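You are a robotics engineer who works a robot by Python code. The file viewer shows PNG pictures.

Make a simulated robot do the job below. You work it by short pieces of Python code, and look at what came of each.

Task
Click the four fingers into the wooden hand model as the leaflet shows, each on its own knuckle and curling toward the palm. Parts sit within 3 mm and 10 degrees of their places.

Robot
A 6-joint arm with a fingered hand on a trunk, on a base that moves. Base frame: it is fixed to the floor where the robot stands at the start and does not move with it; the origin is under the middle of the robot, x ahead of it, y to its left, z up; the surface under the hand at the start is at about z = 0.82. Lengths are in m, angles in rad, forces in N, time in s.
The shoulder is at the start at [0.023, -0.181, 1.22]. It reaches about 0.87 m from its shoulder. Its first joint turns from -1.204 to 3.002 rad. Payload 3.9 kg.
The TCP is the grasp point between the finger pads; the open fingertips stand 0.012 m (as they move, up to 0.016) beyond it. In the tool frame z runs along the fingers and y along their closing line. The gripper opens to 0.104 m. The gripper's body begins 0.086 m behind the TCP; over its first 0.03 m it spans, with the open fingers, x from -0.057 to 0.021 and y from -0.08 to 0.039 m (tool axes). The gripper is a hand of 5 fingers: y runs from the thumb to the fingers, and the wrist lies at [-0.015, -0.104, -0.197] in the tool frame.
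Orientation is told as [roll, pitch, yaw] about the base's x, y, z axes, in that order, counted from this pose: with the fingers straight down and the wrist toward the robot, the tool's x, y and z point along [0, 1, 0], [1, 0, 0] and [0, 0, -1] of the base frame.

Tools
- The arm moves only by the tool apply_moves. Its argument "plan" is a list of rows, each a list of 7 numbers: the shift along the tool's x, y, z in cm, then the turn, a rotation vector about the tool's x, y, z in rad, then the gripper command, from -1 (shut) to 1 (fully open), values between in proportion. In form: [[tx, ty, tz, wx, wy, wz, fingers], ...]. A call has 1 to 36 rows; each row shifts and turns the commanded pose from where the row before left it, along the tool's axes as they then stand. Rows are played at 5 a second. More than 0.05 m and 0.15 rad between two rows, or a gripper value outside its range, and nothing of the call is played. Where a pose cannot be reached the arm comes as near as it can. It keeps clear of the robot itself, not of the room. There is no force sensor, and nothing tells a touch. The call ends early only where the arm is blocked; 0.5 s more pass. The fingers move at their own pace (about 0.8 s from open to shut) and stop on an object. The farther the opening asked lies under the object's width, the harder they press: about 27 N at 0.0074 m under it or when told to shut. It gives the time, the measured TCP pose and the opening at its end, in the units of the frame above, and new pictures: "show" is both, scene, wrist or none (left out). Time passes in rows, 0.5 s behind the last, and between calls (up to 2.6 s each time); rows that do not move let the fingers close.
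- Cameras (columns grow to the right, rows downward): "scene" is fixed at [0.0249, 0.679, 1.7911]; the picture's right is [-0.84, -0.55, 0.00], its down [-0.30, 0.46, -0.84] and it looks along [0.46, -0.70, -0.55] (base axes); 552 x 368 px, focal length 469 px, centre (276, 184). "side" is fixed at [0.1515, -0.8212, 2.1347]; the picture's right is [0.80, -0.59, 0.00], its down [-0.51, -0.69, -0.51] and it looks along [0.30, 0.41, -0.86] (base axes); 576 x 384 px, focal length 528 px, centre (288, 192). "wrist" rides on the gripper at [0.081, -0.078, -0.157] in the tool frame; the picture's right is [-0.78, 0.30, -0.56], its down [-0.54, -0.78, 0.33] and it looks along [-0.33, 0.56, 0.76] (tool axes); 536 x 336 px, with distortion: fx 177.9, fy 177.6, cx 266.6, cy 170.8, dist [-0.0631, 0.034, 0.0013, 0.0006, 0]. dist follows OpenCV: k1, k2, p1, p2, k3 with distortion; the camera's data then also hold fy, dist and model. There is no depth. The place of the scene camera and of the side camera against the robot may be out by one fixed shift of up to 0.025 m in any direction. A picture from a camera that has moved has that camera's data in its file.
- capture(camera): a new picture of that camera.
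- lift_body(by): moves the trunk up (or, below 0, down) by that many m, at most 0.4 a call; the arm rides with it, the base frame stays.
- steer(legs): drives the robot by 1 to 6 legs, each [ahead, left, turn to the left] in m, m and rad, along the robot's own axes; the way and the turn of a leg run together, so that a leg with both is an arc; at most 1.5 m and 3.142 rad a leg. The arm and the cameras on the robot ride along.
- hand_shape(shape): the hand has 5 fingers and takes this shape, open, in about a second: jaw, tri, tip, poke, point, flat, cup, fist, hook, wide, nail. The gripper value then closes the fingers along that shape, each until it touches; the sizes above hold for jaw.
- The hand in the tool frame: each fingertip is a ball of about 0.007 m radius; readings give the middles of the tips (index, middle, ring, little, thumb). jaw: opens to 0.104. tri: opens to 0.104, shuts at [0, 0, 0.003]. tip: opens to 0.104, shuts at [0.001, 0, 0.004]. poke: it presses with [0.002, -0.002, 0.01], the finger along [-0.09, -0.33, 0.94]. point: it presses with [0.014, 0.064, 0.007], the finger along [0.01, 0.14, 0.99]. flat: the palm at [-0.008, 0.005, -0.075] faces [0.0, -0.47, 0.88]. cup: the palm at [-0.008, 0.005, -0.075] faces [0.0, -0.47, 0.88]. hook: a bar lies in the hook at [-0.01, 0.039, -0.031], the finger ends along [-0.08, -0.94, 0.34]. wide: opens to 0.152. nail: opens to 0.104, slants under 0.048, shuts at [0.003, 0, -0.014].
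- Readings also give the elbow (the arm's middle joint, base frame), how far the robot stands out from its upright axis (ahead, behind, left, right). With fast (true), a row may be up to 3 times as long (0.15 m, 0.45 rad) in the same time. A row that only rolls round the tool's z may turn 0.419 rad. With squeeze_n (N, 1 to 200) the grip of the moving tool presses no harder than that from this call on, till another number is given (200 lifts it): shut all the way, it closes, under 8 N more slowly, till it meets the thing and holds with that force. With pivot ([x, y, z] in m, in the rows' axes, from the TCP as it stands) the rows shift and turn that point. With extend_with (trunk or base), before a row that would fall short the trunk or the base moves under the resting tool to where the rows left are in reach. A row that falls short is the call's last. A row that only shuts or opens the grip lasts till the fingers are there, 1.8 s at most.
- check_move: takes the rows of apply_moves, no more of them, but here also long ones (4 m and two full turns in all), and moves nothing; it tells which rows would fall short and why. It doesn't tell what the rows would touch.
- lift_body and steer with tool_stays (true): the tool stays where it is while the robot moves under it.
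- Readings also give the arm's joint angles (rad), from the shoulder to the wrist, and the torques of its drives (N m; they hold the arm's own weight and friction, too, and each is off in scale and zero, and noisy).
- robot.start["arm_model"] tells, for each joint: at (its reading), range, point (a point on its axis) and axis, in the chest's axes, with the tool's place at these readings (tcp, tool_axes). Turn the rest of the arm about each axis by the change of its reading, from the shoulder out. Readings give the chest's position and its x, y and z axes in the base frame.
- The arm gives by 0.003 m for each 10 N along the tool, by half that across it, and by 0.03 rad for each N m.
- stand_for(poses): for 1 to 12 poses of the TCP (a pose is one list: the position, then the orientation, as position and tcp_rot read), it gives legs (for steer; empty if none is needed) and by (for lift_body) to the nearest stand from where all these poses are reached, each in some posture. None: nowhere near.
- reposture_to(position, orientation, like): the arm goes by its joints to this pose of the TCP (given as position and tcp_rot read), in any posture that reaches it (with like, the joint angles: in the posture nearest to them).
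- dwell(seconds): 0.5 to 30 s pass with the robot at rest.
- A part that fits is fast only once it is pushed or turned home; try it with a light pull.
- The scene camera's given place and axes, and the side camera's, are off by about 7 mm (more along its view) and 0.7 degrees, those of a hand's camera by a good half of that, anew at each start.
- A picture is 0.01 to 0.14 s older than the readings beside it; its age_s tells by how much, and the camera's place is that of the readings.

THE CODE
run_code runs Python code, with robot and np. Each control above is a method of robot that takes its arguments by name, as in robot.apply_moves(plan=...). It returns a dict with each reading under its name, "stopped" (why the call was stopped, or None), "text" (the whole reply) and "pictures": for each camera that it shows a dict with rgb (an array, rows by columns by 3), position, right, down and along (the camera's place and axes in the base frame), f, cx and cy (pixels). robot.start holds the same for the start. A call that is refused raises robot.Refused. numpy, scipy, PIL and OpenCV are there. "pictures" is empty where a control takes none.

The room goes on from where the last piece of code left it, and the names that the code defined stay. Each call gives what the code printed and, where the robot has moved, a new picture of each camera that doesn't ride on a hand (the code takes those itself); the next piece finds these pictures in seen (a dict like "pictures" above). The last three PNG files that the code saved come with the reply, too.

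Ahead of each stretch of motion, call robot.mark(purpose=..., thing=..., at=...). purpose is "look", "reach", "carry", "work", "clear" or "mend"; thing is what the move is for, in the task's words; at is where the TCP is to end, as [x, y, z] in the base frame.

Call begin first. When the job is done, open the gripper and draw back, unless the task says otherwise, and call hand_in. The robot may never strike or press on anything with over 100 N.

Request:
begin()

```text
The code runs in /workdir/runs/start0.
time: 0.0
position: [0.4895, -0.2765, 1.064]
tcp_rot: [0.002, 0.003, -0.001]
width: 0.1036
shape: jaw
fingertips: [[0.0064, 0.0579, 0.0035], [-0.0105, 0.0591, 0.0038], [-0.028, 0.0596, 0.0], [-0.0425, 0.0567, -0.0192], [-0.0002, -0.059, 0.0013]]
joint angles: [-0.344, 2.438, 0.0, 2.243, 0.956, -0.417, 1.595]
joint torques: [10.24, 7.86, -0.02, -3.82, -0.64, -0.02, 0.18]
elbow: [0.1422, -0.3966, 1.4423]
trunk travel left (down, up): [-0.325, 0.132]
robot x, y, heading: [0.0007, -0.0029, -0.003]
stands out: [0.565, 0.284, 0.284, 0.478]
chest position: [-0.0166, -0.0046, 1.2214]
chest axes: [[0.9988, 0.0002, -0.0484], [0.0, 1.0, 0.0031], [0.0484, -0.0031, 0.9988]]
at 0 s; pictures: scene, side
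```

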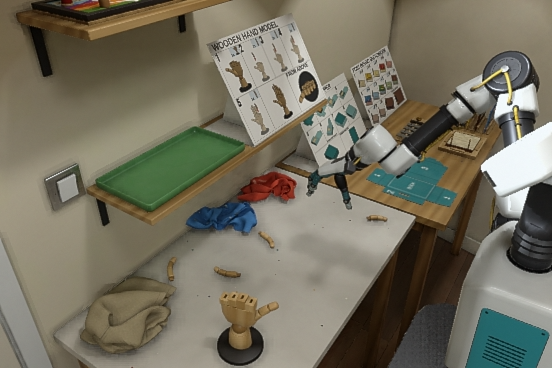

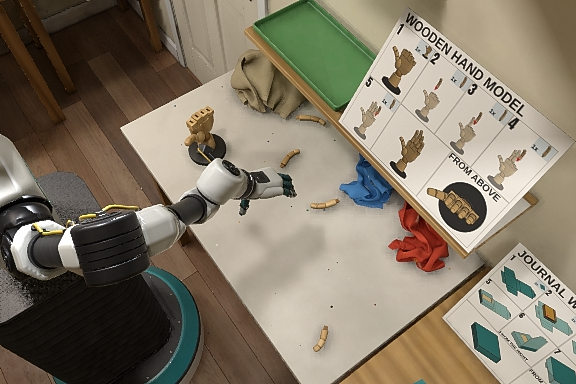

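```python
import cv2, json
from PIL import Image
print(robot.start.keys())
print({k:v for k,v in robot.start.items() if k not in ('pictures','text')})
for n,p in robot.start['pictures'].items():
    print(n,{k:v for k,v in p.items() if k!='rgb'})
def save(rgb,name,box=None,s=3):
    im=rgb if box is None else rgb[box[1]:box[3],box[0]:box[2]]
    im=cv2.resize(im,None,fx=s,fy=s,interpolation=cv2.INTER_CUBIC)
    Image.fromarray(im).save(name)
P0=robot.start['pictures']
save(P0['side']['rgb'],'a.png',(330,0,576,260),5)
save(P0['scene']['rgb'],'b.png',(130,180,410,368),5)
w=robot.capture(camera='wrist')
print(w.keys()); print({k:v for k,v in w['pictures']['wrist'].items() if k!='rgb'})
save(w['pictures']['wrist']['rgb'],'c.png',None,2.5)
```

```text
dict_keys(['stopped', 'text', 'time', 'position', 'tcp_rot', 'width', 'shape', 'fingertips', 'joint angles', 'joint torques', 'elbow', 'trunk travel left (down, up)', 'robot x, y, heading', 'stands out', 'chest position', 'chest axes', 'pictures', 'arm_model'])
{'stopped': None, 'time': 0.0, 'position': [0.4895, -0.2765, 1.064], 'tcp_rot': [0.002, 0.003, -0.001], 'width': 0.1036, 'shape': 'jaw', 'fingertips': [[0.0064, 0.0579, 0.0035], [-0.0105, 0.0591, 0.0038], [-0.028, 0.0596, 0.0], [-0.0425, 0.0567, -0.0192], [-0.0002, -0.059, 0.0013]], 'joint angles': [-0.344, 2.438, 0.0, 2.243, 0.956, -0.417, 1.595], 'joint torques': [10.24, 7.86, -0.02, -3.82, -0.64, -0.02, 0.18], 'elbow': [0.1422, -0.3966, 1.4423], 'trunk travel left (down, up)': [-0.325, 0.132], 'robot x, y, heading': [0.0007, -0.0029, -0.003], 'stands out': [0.565, 0.284, 0.284, 0.478], 'chest position': [-0.0166, -0.0046, 1.2214], 'chest axes': [[0.9988, 0.0002, -0.0484], [0.0, 1.0, 0.0031], [0.0484, -0.0031, 0.9988]], 'arm_model': {'at': [-0.34348, 2.43753, 0.0, 2.24362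, 0.95679, -0.41661, 1.59488], 'range': [[-1.15192, 2.96706], [-0.40143, 2.56563], [0.0, 0.0], [0.03491, 2.51327], [-2.86234, 2.86234], [-2.00713, 2.00713], [-3.00197, 3.00197]], 'point': [[0.0388, -0.1078, 0.0014], [0.0388, -0.1775, 0.0016], [0.0642, -0.2416, 0.0731], [0.1516, -0.391, 0.2298], [0.2311, -0.3672, 0.1714], [0.3975, -0.2829, 0.0642], [0.4326, -0.2831, 0.0219]], 'axis': [[-0.0002, -1.0, 0.0031], [-0.9419, 0.0012, 0.3359], [0.0, 0.0, 0.0], [0.2176, 0.7641, 0.6073], [0.5771, 0.4011, -0.7114], [0.7687, 0.0273, 0.639], [0.6393, -0.0037, -0.7689]], 'slides': [False, False, False, False, False, False, False], 'tcp': [0.5112, -0.2688, -0.1279], 'tool_axes': [[-0.0001, 1.0, -0.0049], [0.9989, 0.0003, 0.0479], [0.0479, -0.0049, -0.9988]]}}
scene {'position': array([0.0249, 0.679 , 1.7911]), 'right': array([-0.8367, -0.5477,  0.    ]), 'down': array([-0.3009,  0.4596, -0.8356]), 'along': array([ 0.4577, -0.6991, -0.5494]), 'f': 468.9, 'cx': 276.0, 'cy': 184.0, 'age_s': 0.036}
wrist {'position': array([ 0.4118, -0.1938,  1.2222]), 'right': array([ 0.2979, -0.7762,  0.5557]), 'down': array([-0.7771, -0.5352, -0.331 ]), 'along': array([ 0.5544, -0.3332, -0.7627]), 'f': 177.9, 'cx': 266.6, 'cy': 170.8, 'fy': 177.6, 'dist': array([-0.0631,  0.034 ,  0.0013,  0.0006,  0.    ]), 'model': 'radial', 'age_s': 0.022}
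side {'position': array([ 0.1515, -0.8212,  2.1347]), 'right': array([ 0.8043, -0.5942,  0.    ]), 'down': array([-0.5101, -0.6906, -0.5127]), 'along': array([ 0.3046,  0.4124, -0.8586]), 'f': 527.5, 'cx': 288.0, 'cy': 192.0, 'age_s': 0.029}
dict_keys(['stopped', 'text', 'taken', 'pictures'])
{'position': array([ 0.4118, -0.1938,  1.2222]), 'right': array([ 0.2979, -0.7762,  0.5557]), 'down': array([-0.7771, -0.5352, -0.331 ]), 'along': array([ 0.5544, -0.3332, -0.7627]), 'f': 177.9, 'cx': 266.6, 'cy': 170.8, 'fy': 177.6, 'dist': array([-0.0631,  0.034 ,  0.0013,  0.0006,  0.    ]), 'model': 'radial', 'age_s': 0.022}
at 0 s; pictures: a.png, b.png, c.png
```

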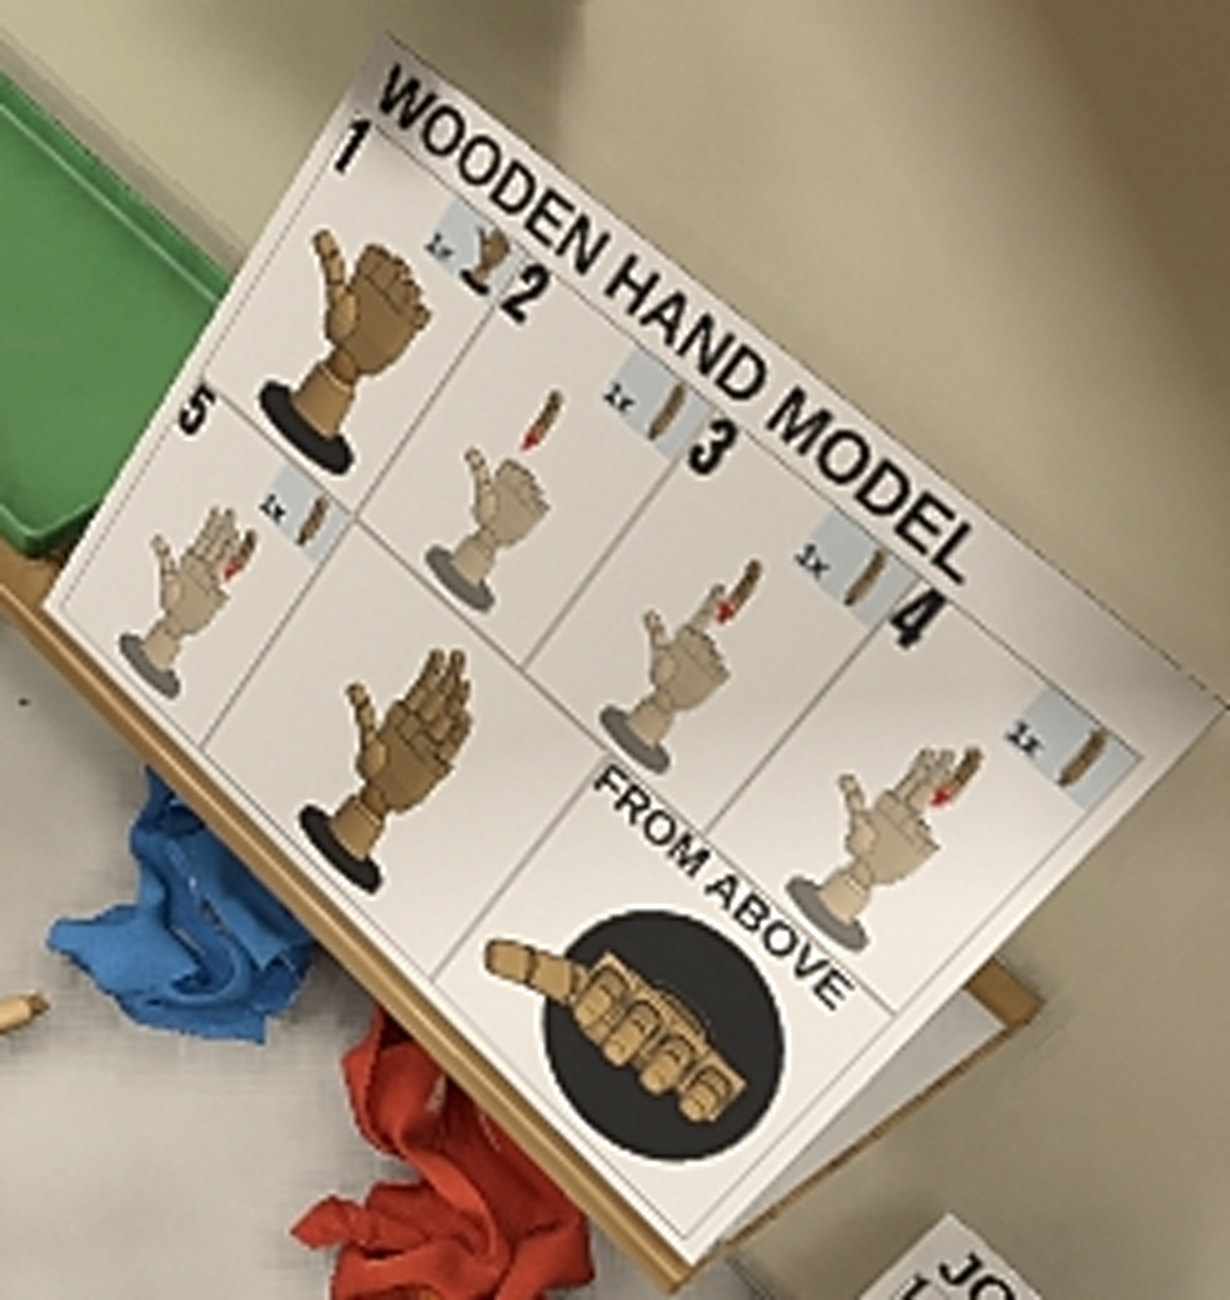

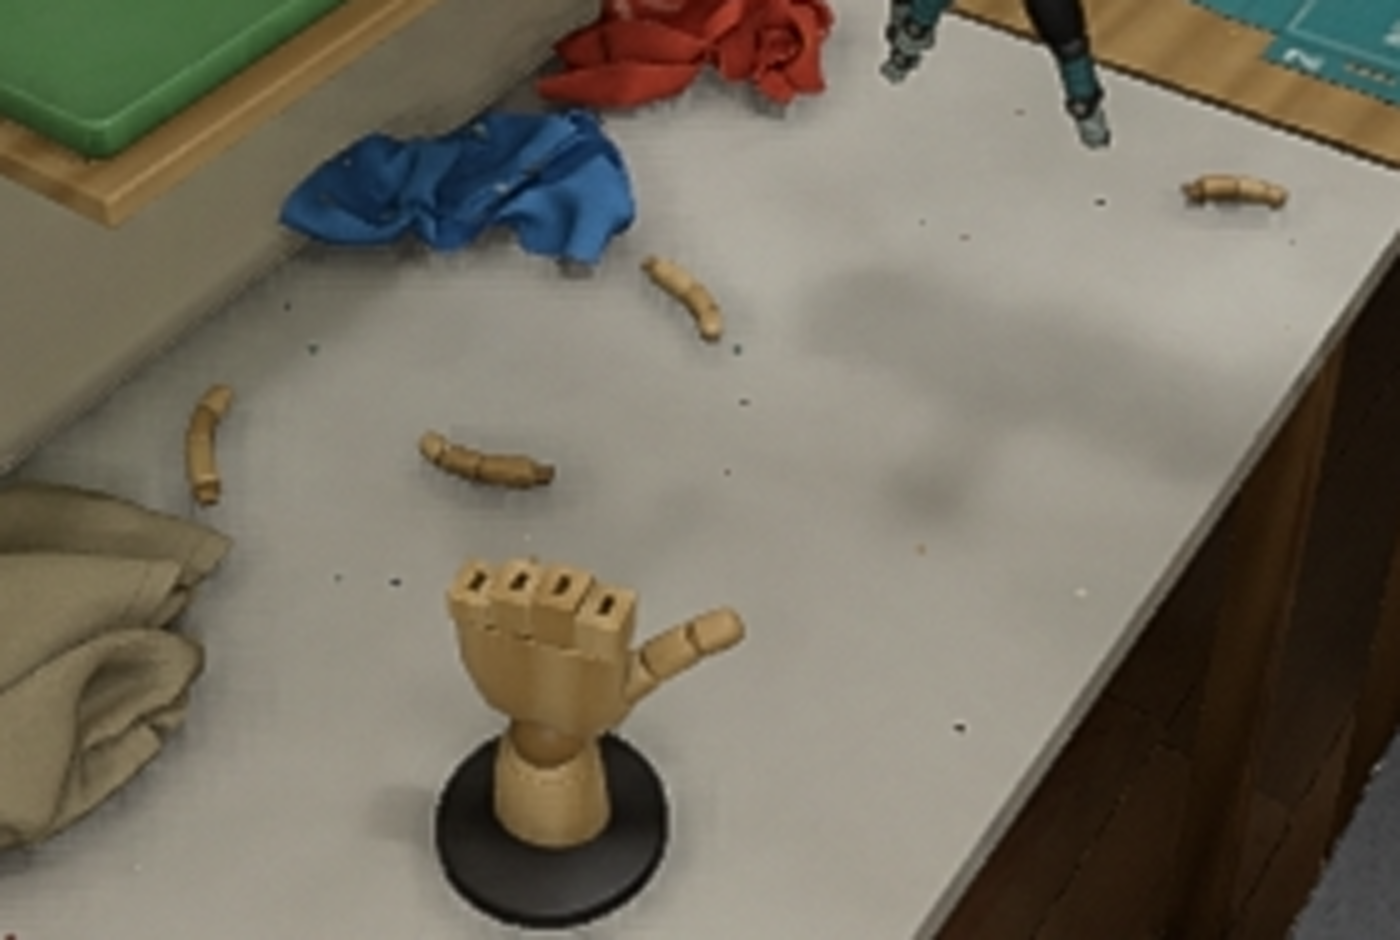

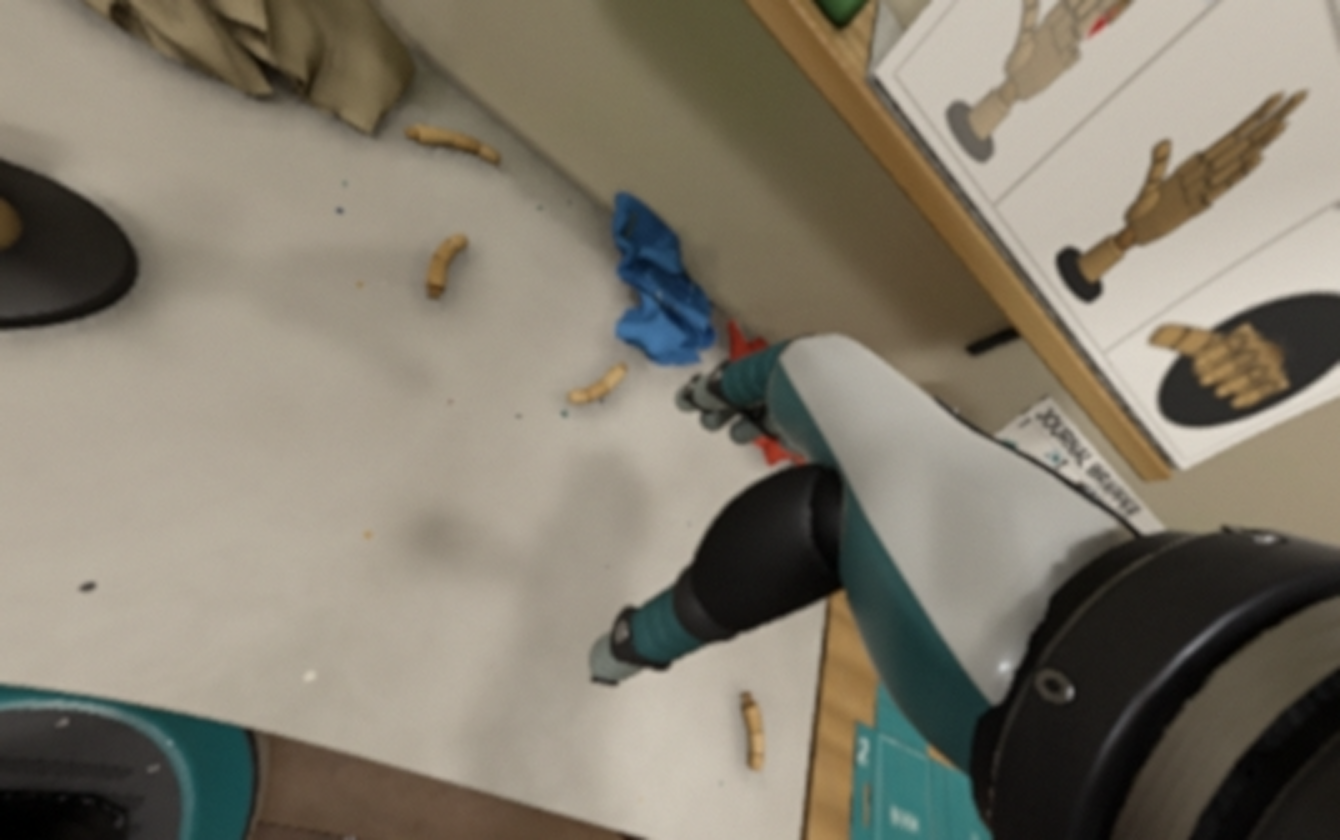

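```python
def cap(cam,n=8):
    ps=[robot.capture(camera=cam)['pictures'][cam] for i in range(n)]
    p=dict(ps[-1]); p['rgb']=np.mean([q['rgb'].astype(float) for q in ps],0).round().astype(np.uint8)
    p['std']=np.std([q['rgb'].astype(float) for q in ps],0).mean()
    return p
S0=cap('scene');D0=cap('side');W0=cap('wrist')
print(S0['std'],D0['std'],W0['std'])
def crop(rgb,c,h,s,grid=False):
    x0,y0=int(c[0]-h),int(c[1]-h)
    M=np.array([[s,0,-s*x0+(s-1)/2],[0,s,-s*y0+(s-1)/2]],float)
    im=cv2.warpAffine(rgb,M,(int(2*h*s),int(2*h*s)),flags=cv2.INTER_CUBIC)
    for k in range(0,2*h,5 if h<=25 else 10):
        X=int(k*s+(s-1)/2)
        cv2.line(im,(X,0),(X,6),(0,0,255),1); cv2.putText(im,str(x0+k),(X-8,18),0,0.35,(0,0,255),1)
        cv2.line(im,(0,X),(6,X),(0,0,255),1); cv2.putText(im,str(y0+k),(8,X+4),0,0.35,(0,0,255),1)
    return im
def sheet(ims,nc,name):
    while len(ims)%nc: ims.append(np.zeros_like(ims[0]))
    Image.fromarray(np.vstack([np.hstack(ims[i:i+nc]) for i in range(0,len(ims),nc)])).save(name)
sheet([crop(S0['rgb'],(246,328),42,9),crop(D0['rgb'],(205,135),42,9)],2,'a.png')
sheet([crop(S0['rgb'],c,20,10) for c in [(172,269),(227,272),(266,240),(377,218)]]+[crop(D0['rgb'],c,20,10) for c in [(311,119),(290,158),(324,204),(321,338)]]+[crop(W0['rgb'],c,20,10) for c in [(181,58),(178,106),(239,154),(301,292)]],4,'b.png')
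save(S0['rgb'],'c.png',(200,5,335,150),8)
```

```text
0.6909626942538944 0.7102748169254023 5.839265861086979
at 0 s; pictures: a.png, b.png, c.png
```

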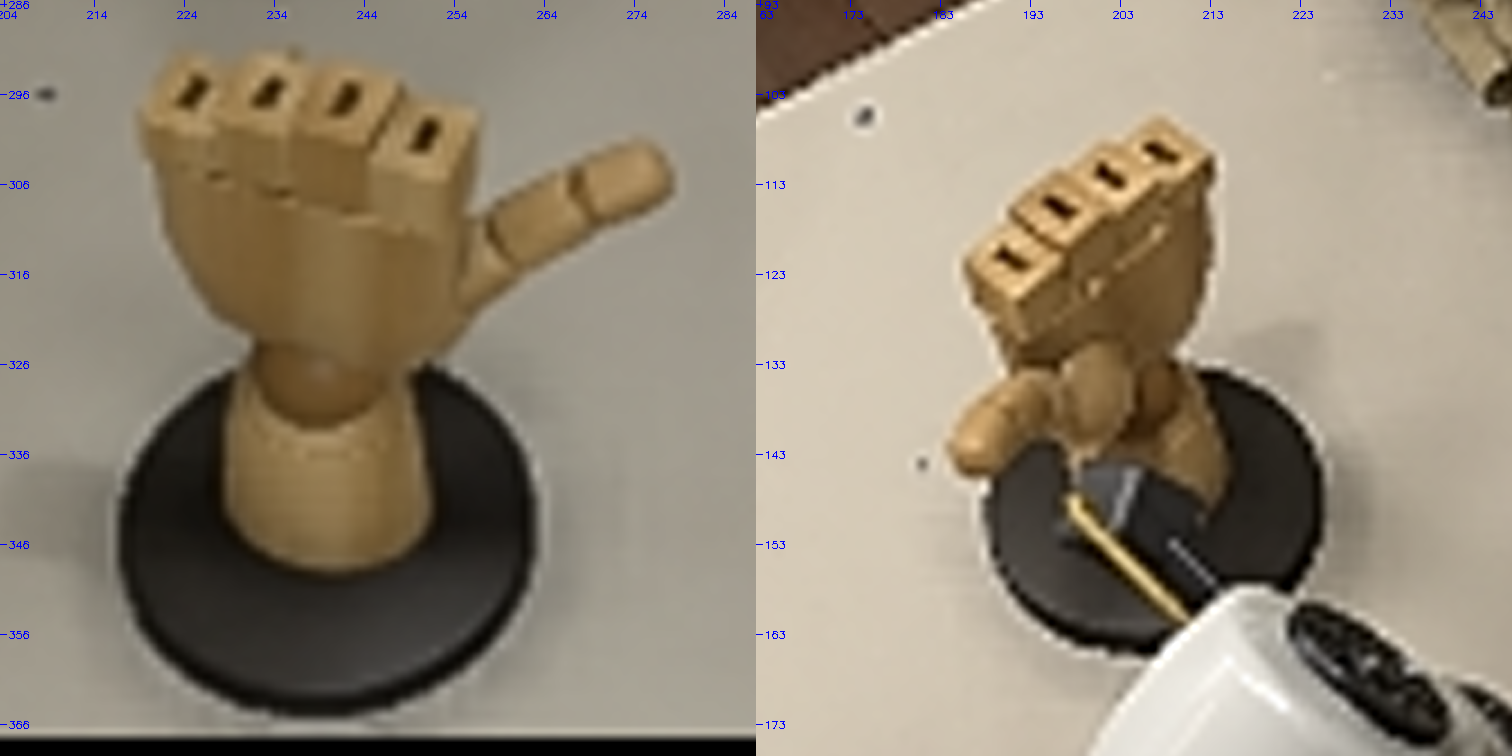

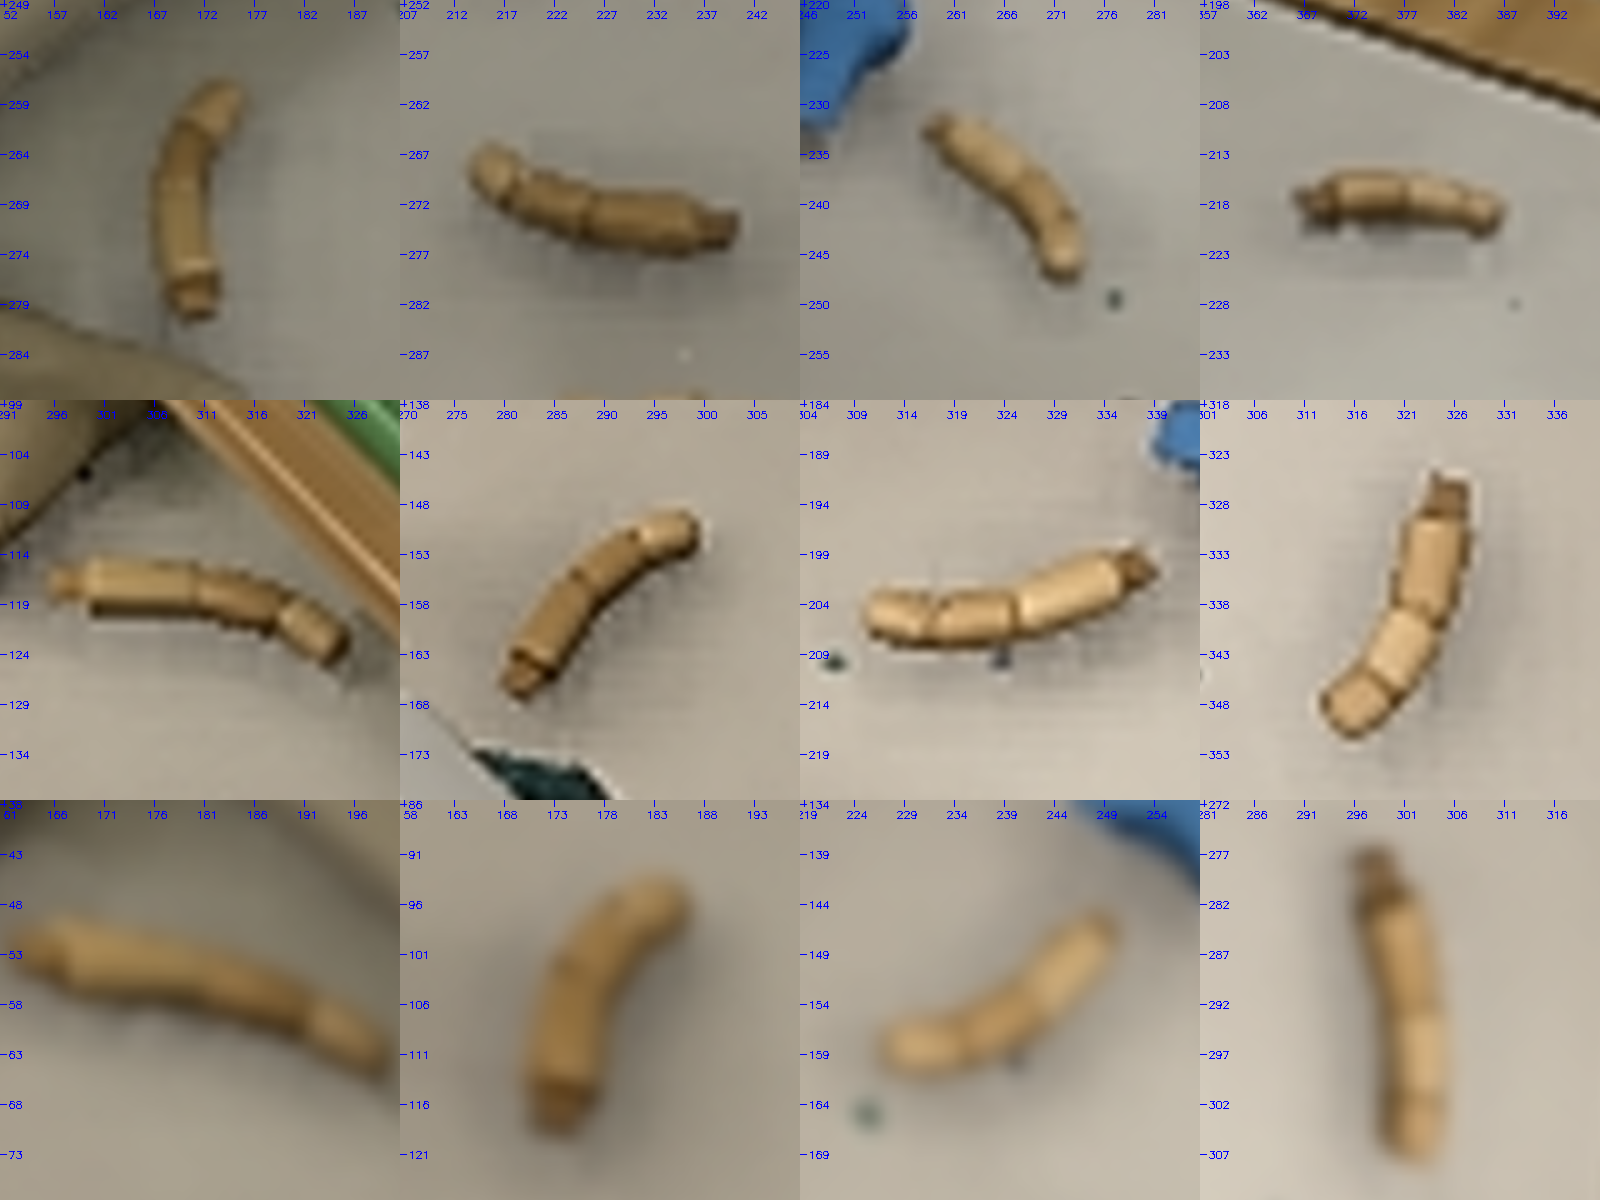

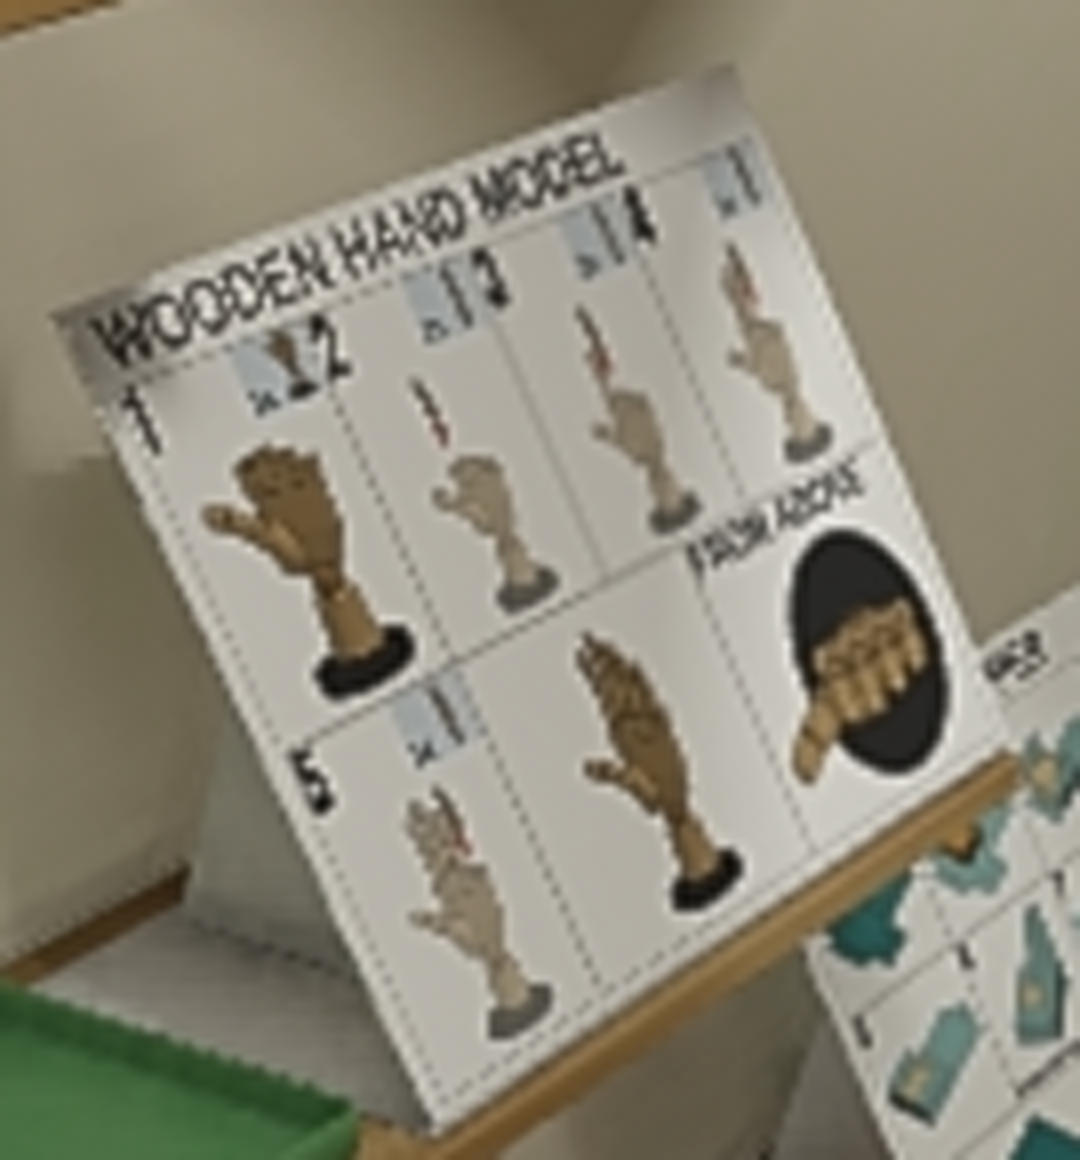

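```python
from scipy.spatial.transform import Rotation as Rot
from scipy.optimize import least_squares
def Rc(p):
    R=np.array([p['right'],p['down'],p['along']],float); U,_,V=np.linalg.svd(R); return U@V
def proj(p,X):
    X=np.atleast_2d(X).astype(float); c=(X-p['position'])@Rc(p).T
    x=c[:,0]/c[:,2];y=c[:,1]/c[:,2]
    if 'dist' in p:
        k1,k2,p1,p2,k3=p['dist']; r2=x*x+y*y; g=1+k1*r2+k2*r2*r2+k3*r2**3
        x,y=x*g+2*p1*x*y+p2*(r2+2*x*x), y*g+p1*(r2+2*y*y)+2*p2*x*y
    return np.c_[p['f']*x+p['cx'],p.get('fy',p['f'])*y+p['cy']]
def ray(p,uv):
    xd=(uv[0]-p['cx'])/p['f'];yd=(uv[1]-p['cy'])/p.get('fy',p['f']); x,y=xd,yd
    if 'dist' in p:
        k1,k2,p1,p2,k3=p['dist']
        for i in range(50):
            r2=x*x+y*y; g=1+k1*r2+k2*r2*r2
            x=0.5*x+0.5*(xd-2*p1*x*y-p2*(r2+2*x*x))/g; y=0.5*y+0.5*(yd-p1*(r2+2*y*y)-2*p2*x*y)/g
    d=Rc(p).T@np.array([x,y,1]); return d/np.linalg.norm(d)
def onz(p,uv,z):
    d=ray(p,uv); return p['position']+d*(z-p['position'][2])/d[2]
def tri(obs):
    A=np.zeros((3,3));b=np.zeros(3)
    for p,uv in obs:
        d=ray(p,uv);M=np.eye(3)-np.outer(d,d);A+=M;b+=M@p['position']
    X=np.linalg.solve(A,b); return X,[np.round(proj(p,X)[0]-uv,1) for p,uv in obs]
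np.set_printoptions(precision=4,suppress=True,linewidth=160)
for a,b in [((250.8,300.5),(190.9,121.3)),((242,296.4),(196.2,115.5)),((233.2,295.5),(202,112)),((225.3,295.7),(207.6,109.7))]:
    print(tri([(S0,a),(D0,b)]))
for a,b,c in [((171,280),(295.7,116.6),(162,52)),((174.5,257.5),(325,123.5),(199,63)),((240,274),(281,167),(173,118.5)),((214.3,267),(299.3,150.5),(186,94)),((258.3,232),(339,200),(250,145)),((272,247.5),(310.3,204.5),(227,158)),((366.3,217.5),(325.8,325),(297.5,276.5)),((387,219),(315,351),(302,307.5))]:
    print(tri([(S0,a),(D0,b)]),onz(W0,c,0.828))
src=np.float32([[330+388/5,32/5],[330+1230/5,708/5],[330+693/5,1262/5],[330+45/5,607/5]])-0.4
H=cv2.getPerspectiveTransform(src,np.float32([[0,0],[1500,0],[1500,1100],[0,1100]]))
Image.fromarray(cv2.warpPerspective(D0['rgb'],H,(1500,1100),flags=cv2.INTER_CUBIC)).save('a.png')
save(W0['rgb'],'b.png',None,3)
save(D0['rgb'],'c.png',None,2.7)
```

```text
(array([0.4835, 0.081 , 0.9759]), [array([0.7, 0.5]), array([ 0.4, -0.5])])
(array([0.5046, 0.0859, 0.9811]), [array([0.8, 0.5]), array([ 0.5, -0.6])])
(array([0.5261, 0.0911, 0.976 ]), [array([0.8, 0.6]), array([ 0.5, -0.7])])
(array([0.5463, 0.0956, 0.9675]), [array([0.9, 0.6]), array([ 0.5, -0.7])])
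(array([0.8106, 0.0258, 0.8144]), [array([1.2, 0.9]), array([ 0.7, -1.1])]) [0.824  0.0364 0.828 ]
(array([ 0.8693, -0.0508,  0.8134]), [array([1.2, 0.9]), array([ 0.8, -1.2])]) [ 0.8824 -0.0388  0.828 ]
(array([ 0.6589, -0.1029,  0.8147]), [array([1.1, 0.7]), array([ 0.8, -1. ])]) [ 0.6694 -0.0933  0.828 ]
(array([ 0.7412, -0.0857,  0.8128]), [array([1.3, 0.9]), array([ 0.9, -1.2])]) [ 0.7549 -0.0749  0.828 ]
(array([ 0.7276, -0.2939,  0.8118]), [array([0.9, 0.6]), array([ 0.8, -1. ])]) [ 0.7408 -0.2877  0.828 ]
(array([ 0.6503, -0.2564,  0.8104]), [array([0.5, 0.3]), array([ 0.4, -0.6])]) [ 0.6604 -0.2491  0.828 ]
(array([ 0.4651, -0.5593,  0.8137]), [array([0.3, 0.1]), array([ 0.3, -0.3])]) [ 0.474  -0.5558  0.828 ]
(array([ 0.4036, -0.5939,  0.8109]), [array([0.3, 0.1]), array([ 0.3, -0.4])]) [ 0.4129 -0.5892  0.828 ]
at 0 s; pictures: a.png, b.png, c.png
```

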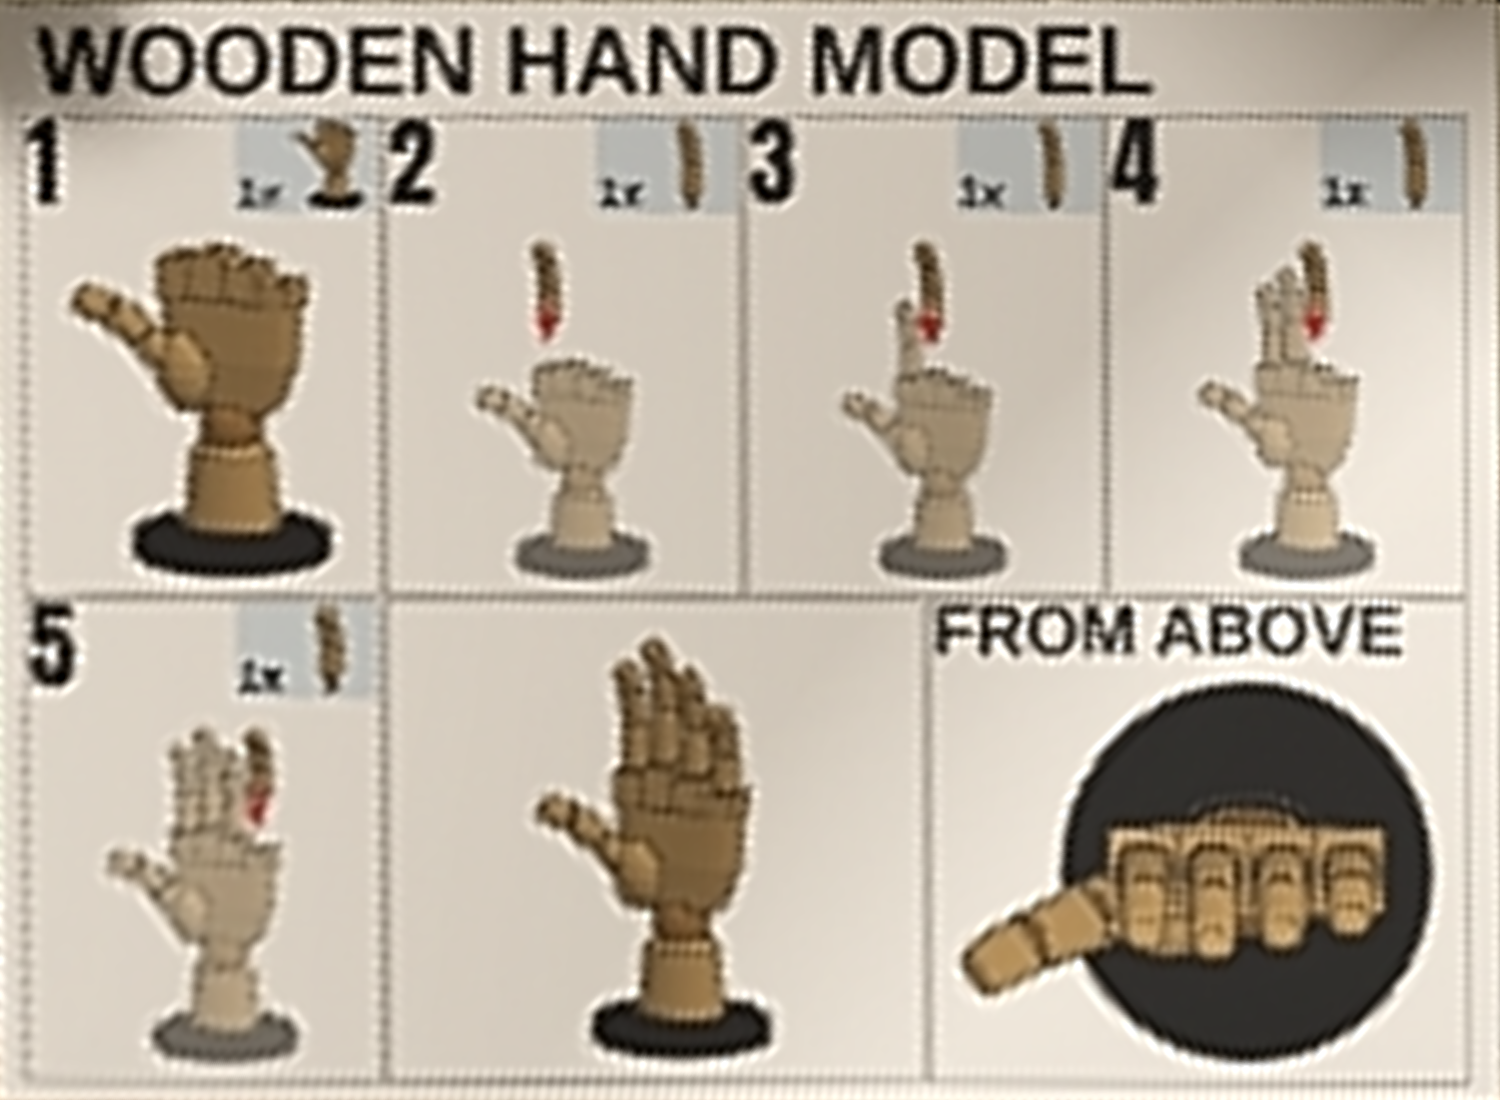

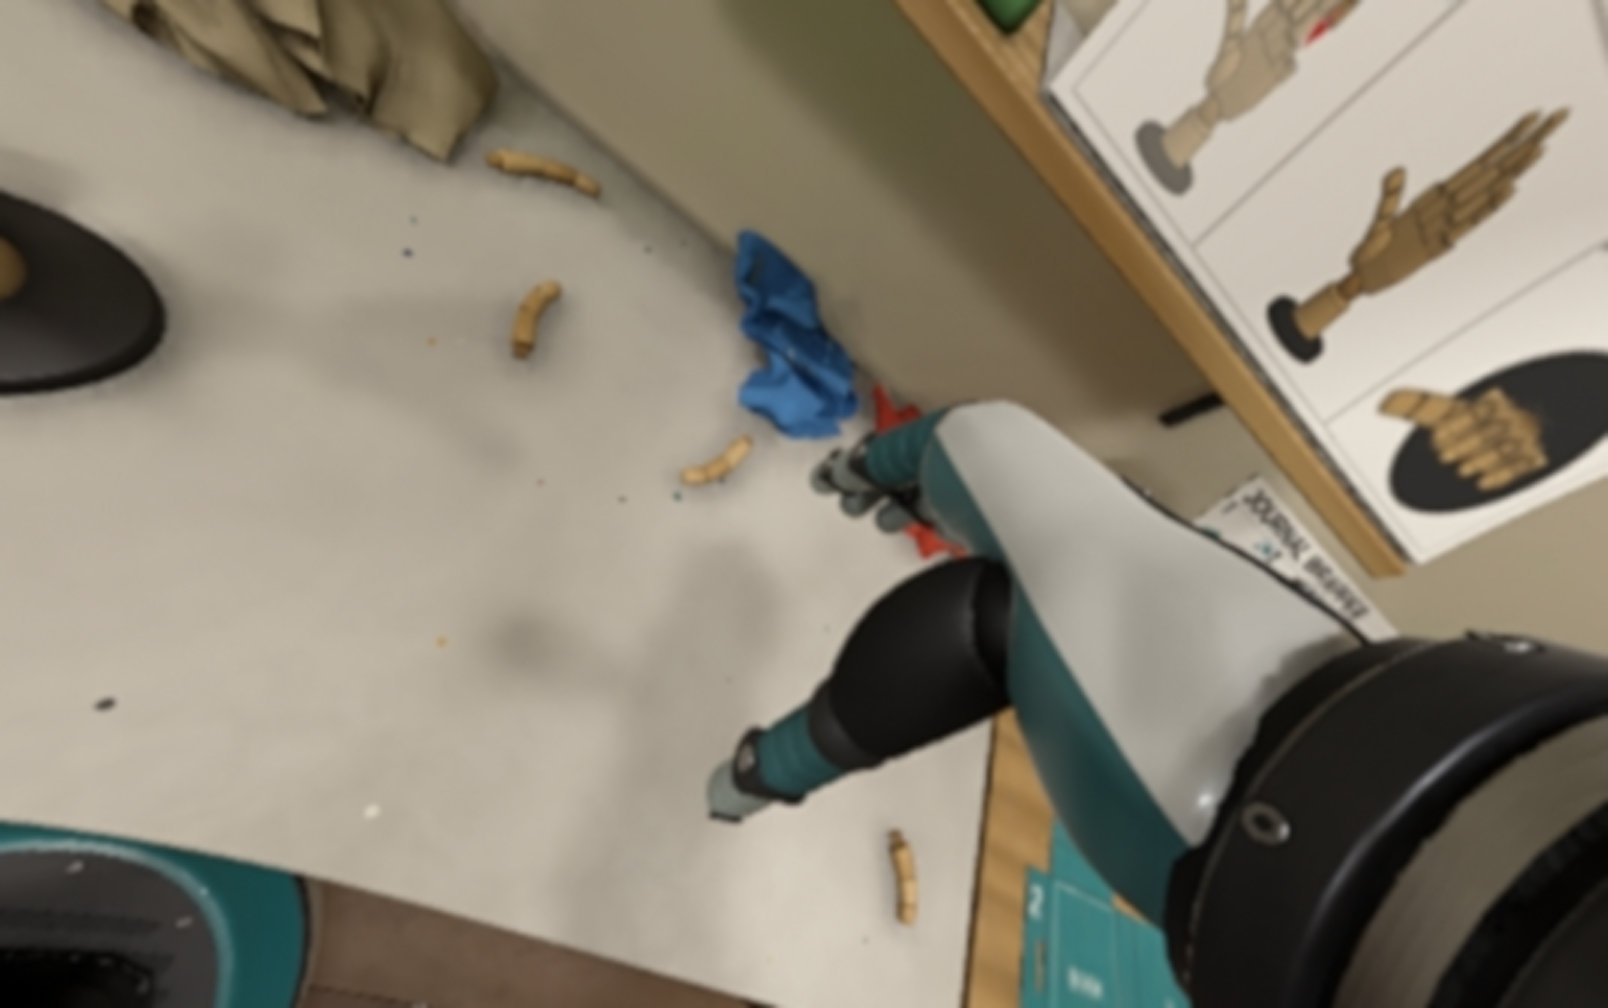

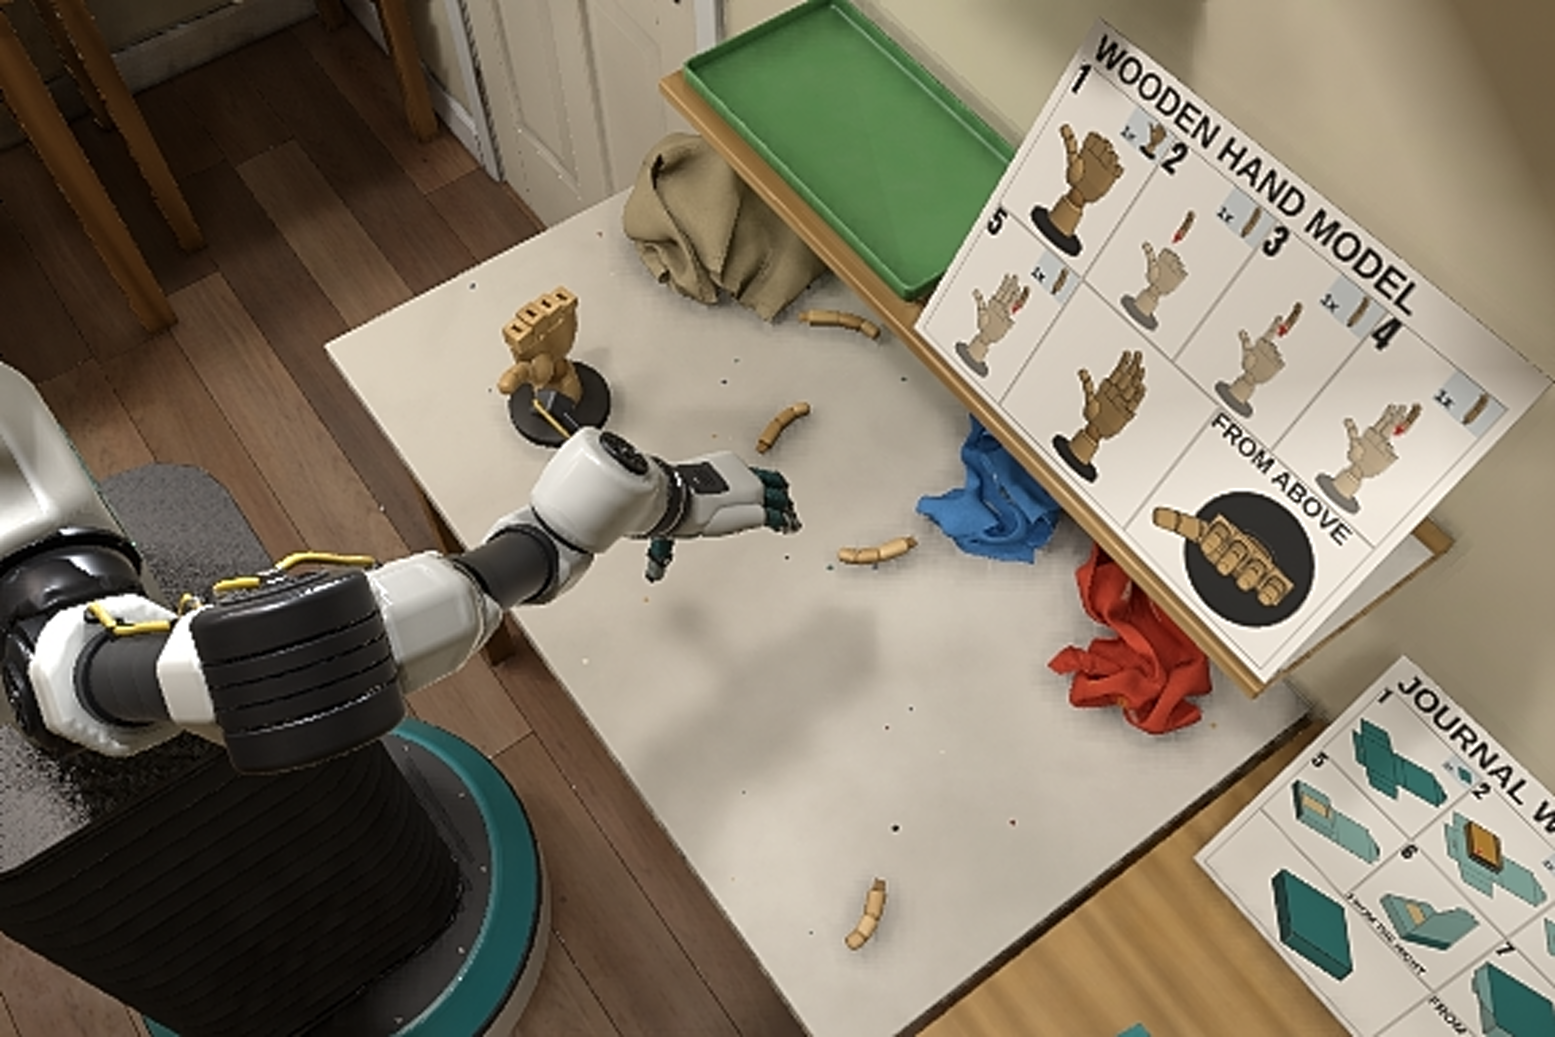

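```python
def blob(rgb,uv,r=3,dark=True):
    g=rgb.astype(float); u,v=uv
    for it in range(4):
        x0,y0=int(round(u)),int(round(v)); R=r+2
        if x0-R<0 or y0-R<0 or x0+R>=g.shape[1] or y0+R>=g.shape[0]: return None,0
        pa=g[y0-R:y0+R+1,x0-R:x0+R+1]; yy,xx=np.mgrid[-R:R+1,-R:R+1]
        ring=np.hypot(xx,yy)>r+0.5
        A=np.c_[np.ones(ring.sum()),xx[ring],yy[ring]]
        co=np.linalg.lstsq(A,pa[ring],rcond=None)[0]
        bg=co[0]+xx[...,None]*co[1]+yy[...,None]*co[2]
        d=(bg-pa).mean(2) if dark else (pa-bg).mean(2)
        d=d*(np.hypot(xx+x0-u,yy+y0-v)<=r+0.3); m=d.max()
        if m<=0: return None,0
        wv=np.clip(d-0.2*m,0,None)
        u=x0+(wv*xx).sum()/wv.sum(); v=y0+(wv*yy).sum()/wv.sum()
    return np.array([u,v]),m
# crumbs seen in the side picture
cr_side=[(473,287),(600,234),(724,382),(737,360),(904,379),(715,437),(787,557),(830,568),(646,600),(585,661),(911,709),(888,727),(895,828),(1013,822),(744,792),(811,932),(942,751)]
crumb=[]
for i,c in enumerate(cr_side):
    dark=i not in(9,16)
    uv,m=blob(D0['rgb'],(np.array(c)+.5)/2.7-.5,2,dark)
    X=onz(D0,uv,0.806); s=proj(S0,X)[0]-[2,1.3]; us,ms=blob(S0['rgb'],s,2,dark)
    Xw=X+[0.012,0.008,0.014]; ww=proj(W0,Xw)[0]; uw,mw=blob(W0['rgb'],ww,3,dark)
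    print(i,uv,round(m),X,'| S',s.round(1),us,round(ms),'| W',ww.round(1),uw,round(mw))
    crumb.append(dict(side=uv,ms=ms,scene=us,wrist=uw,mw=mw,dark=dark,X=X))
f=lambda a:(np.array(a)+.5)/2.7-.5
print('table corner',tri([(S0,(54,333)),(D0,f((700,160)))])[0], onz(D0,f((326,345)),0.806),onz(D0,f((835,1036)),0.806),onz(S0,(415,216),0.806),onz(D0,f((1310,708)),0.806))
print('shelf corner L',tri([(S0,(151.5,221)),(D0,f((660,82)))]))
print('leaflet BL',tri([(S0,(254.5,146.5)),(D0,f((915,328)))]),'TL',tri([(S0,(206.5,44)),(D0,f((1100,17)))]))
print('shelf R',tri([(W0,(1400/3,568/3)),(D0,f((1258,682)))]))
print('thumb tip',tri([(S0,(274.5,304.5)),(D0,(186,141.8))]))
print('base centre',tri([(S0,(239.8,344)),(D0,(206.7,148.5))]))
print('wall foot',onz(S0,(130,274),0.806),onz(S0,(190,230),0.806),onz(S0,(100,298),0.806))
```

```text
0 [174.674  105.4923] 114 [0.5212 0.2996 0.806 ] | S [179.9 409.3] None 0 | W [-1304.9  -452.2] None 0
1 [221.7574  86.2472] 66 [0.6893 0.2783 0.806 ] | S [133.8 365.7] None 0 | W [-115.7  -89.6] None 0
2 [267.7345 141.    ] 129 [0.6821 0.0032 0.806 ] | S [209.9 295. ] [208.5841 296.    ] 70 | W [136.4  85.6] [135.434   83.8514] 50
3 [272.3214 133.0219] 60 [0.7116 0.02   0.806 ] | S [197.9 294.4] [197.1354 295.1306] 34 | W [138.1  74.4] [137.4255  72.9369] 19
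4 [334.2942 140.    ] 93 [ 0.8512 -0.1169  0.806 ] | S [192.9 249. ] [192.123  249.3606] 37 | W [215.5  84.2] [215.6212  82.7429] 17
5 [264.1571 161.    ] 44 [ 0.6298 -0.0516  0.806 ] | S [236.6 290.4] [236.3004 291.4788] 14 | W [144.4 114.3] [143.4733 113.3596] 15
6 [291. 206.] 144 [ 0.6019 -0.226   0.806 ] | S [278.2 258.9] [278.3737 260.    ] 50 | W [206.8 166.3] [206.9616 166.0037] 27
7 [306.9623 209.8566] 115 [ 0.6312 -0.2635  0.806 ] | S [276.8 248.5] [277.     249.5081] 52 | W [225.1 165.5] [225.2455 165.0392] 42
8 [238.917  221.7271] 45 [ 0.4525 -0.1793  0.806 ] | S [313.4 287.9] [313.7307 289.4577] 18 | W [147.6 213.2] [146.6867 213.4903] 19
9 [216.2845 244.3797] 40 [ 0.3628 -0.2009  0.806 ] | S [345.3 296.1] [345.686  297.9951] 28 | W [124.5 268.4] [123.4124 269.9848] 32
10 [337. 262.] 112 [ 0.5984 -0.4404  0.806 ] | S [313.4 222.9] [314. 224.] 27 | W [274.1 208.8] [275.1247 209.1396] 9
11 [328. 269.] 123 [ 0.5659 -0.4418  0.806 ] | S [322.1 226. ] [322.4957 227.    ] 29 | W [271.2 219.8] [269.3227 219.9593] 1
12 [331.2634 306.3403] 166 [ 0.5078 -0.528   0.806 ] | S [349.1 218.6] [349.6168 220.    ] 72 | W [289.5 253.5] [289.5753 253.9363] 65
13 [374.6724 304.1667] 121 [ 0.6023 -0.5906  0.806 ] | S [332.8 200.9] [333.496 202.   ] 26 | W [311.2 229.8] [310.6051 229.3453] 1
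14 [275. 293.] 63 [ 0.4114 -0.4118  0.806 ] | S [360.8 247.8] None 0 | W [240.6 278.5] [238.5875 278.4086] 1
15 [300. 345.] 89 [ 0.3823 -0.5593  0.806 ] | S [387.2 226.4] [388. 228.] 24 | W [287.  311.7] [287.9409 312.9726] 14
16 [348.5045 278.    ] 17 [ 0.5939 -0.4945  0.806 ] | S [322.2 215.2] [323.9943 217.0269] 1 | W [287.9 218.8] [286.4377 220.6104] 1
table corner [0.8914 0.3257 0.8135] [0.3377 0.3235 0.806 ] [ 0.3442 -0.6454  0.806 ] [ 0.3321 -0.6695  0.806 ] [ 0.9219 -0.6791  0.806 ]
shelf corner L (array([0.7125, 0.1345, 1.1425]), [array([1. , 0.8]), array([ 0.5, -0.9])])
leaflet BL (array([ 0.7131, -0.2627,  1.1514]), [array([0.3, 0.2]), array([ 0.2, -0.3])]) TL (array([ 0.8624, -0.2649,  1.4146]), [array([0.6, 0.7]), array([ 0.5, -1.2])])
shelf R (array([ 0.7099, -0.6753,  1.159 ]), [array([-1.1,  3.6]), array([ 1.4, -3.7])])
thumb tip (array([0.4421, 0.0445, 0.9538]), [array([0.9, 0.5]), array([ 0.6, -0.6])])
base centre (array([0.5158, 0.0908, 0.8091]), [array([0.9, 0.6]), array([ 0.5, -0.6])])
wall foot [0.9415 0.0678 0.806 ] [ 0.9324 -0.1847  0.806 ] [0.9394 0.1792 0.806 ]
at 0 s; pictures: none, as the robot has not moved
```

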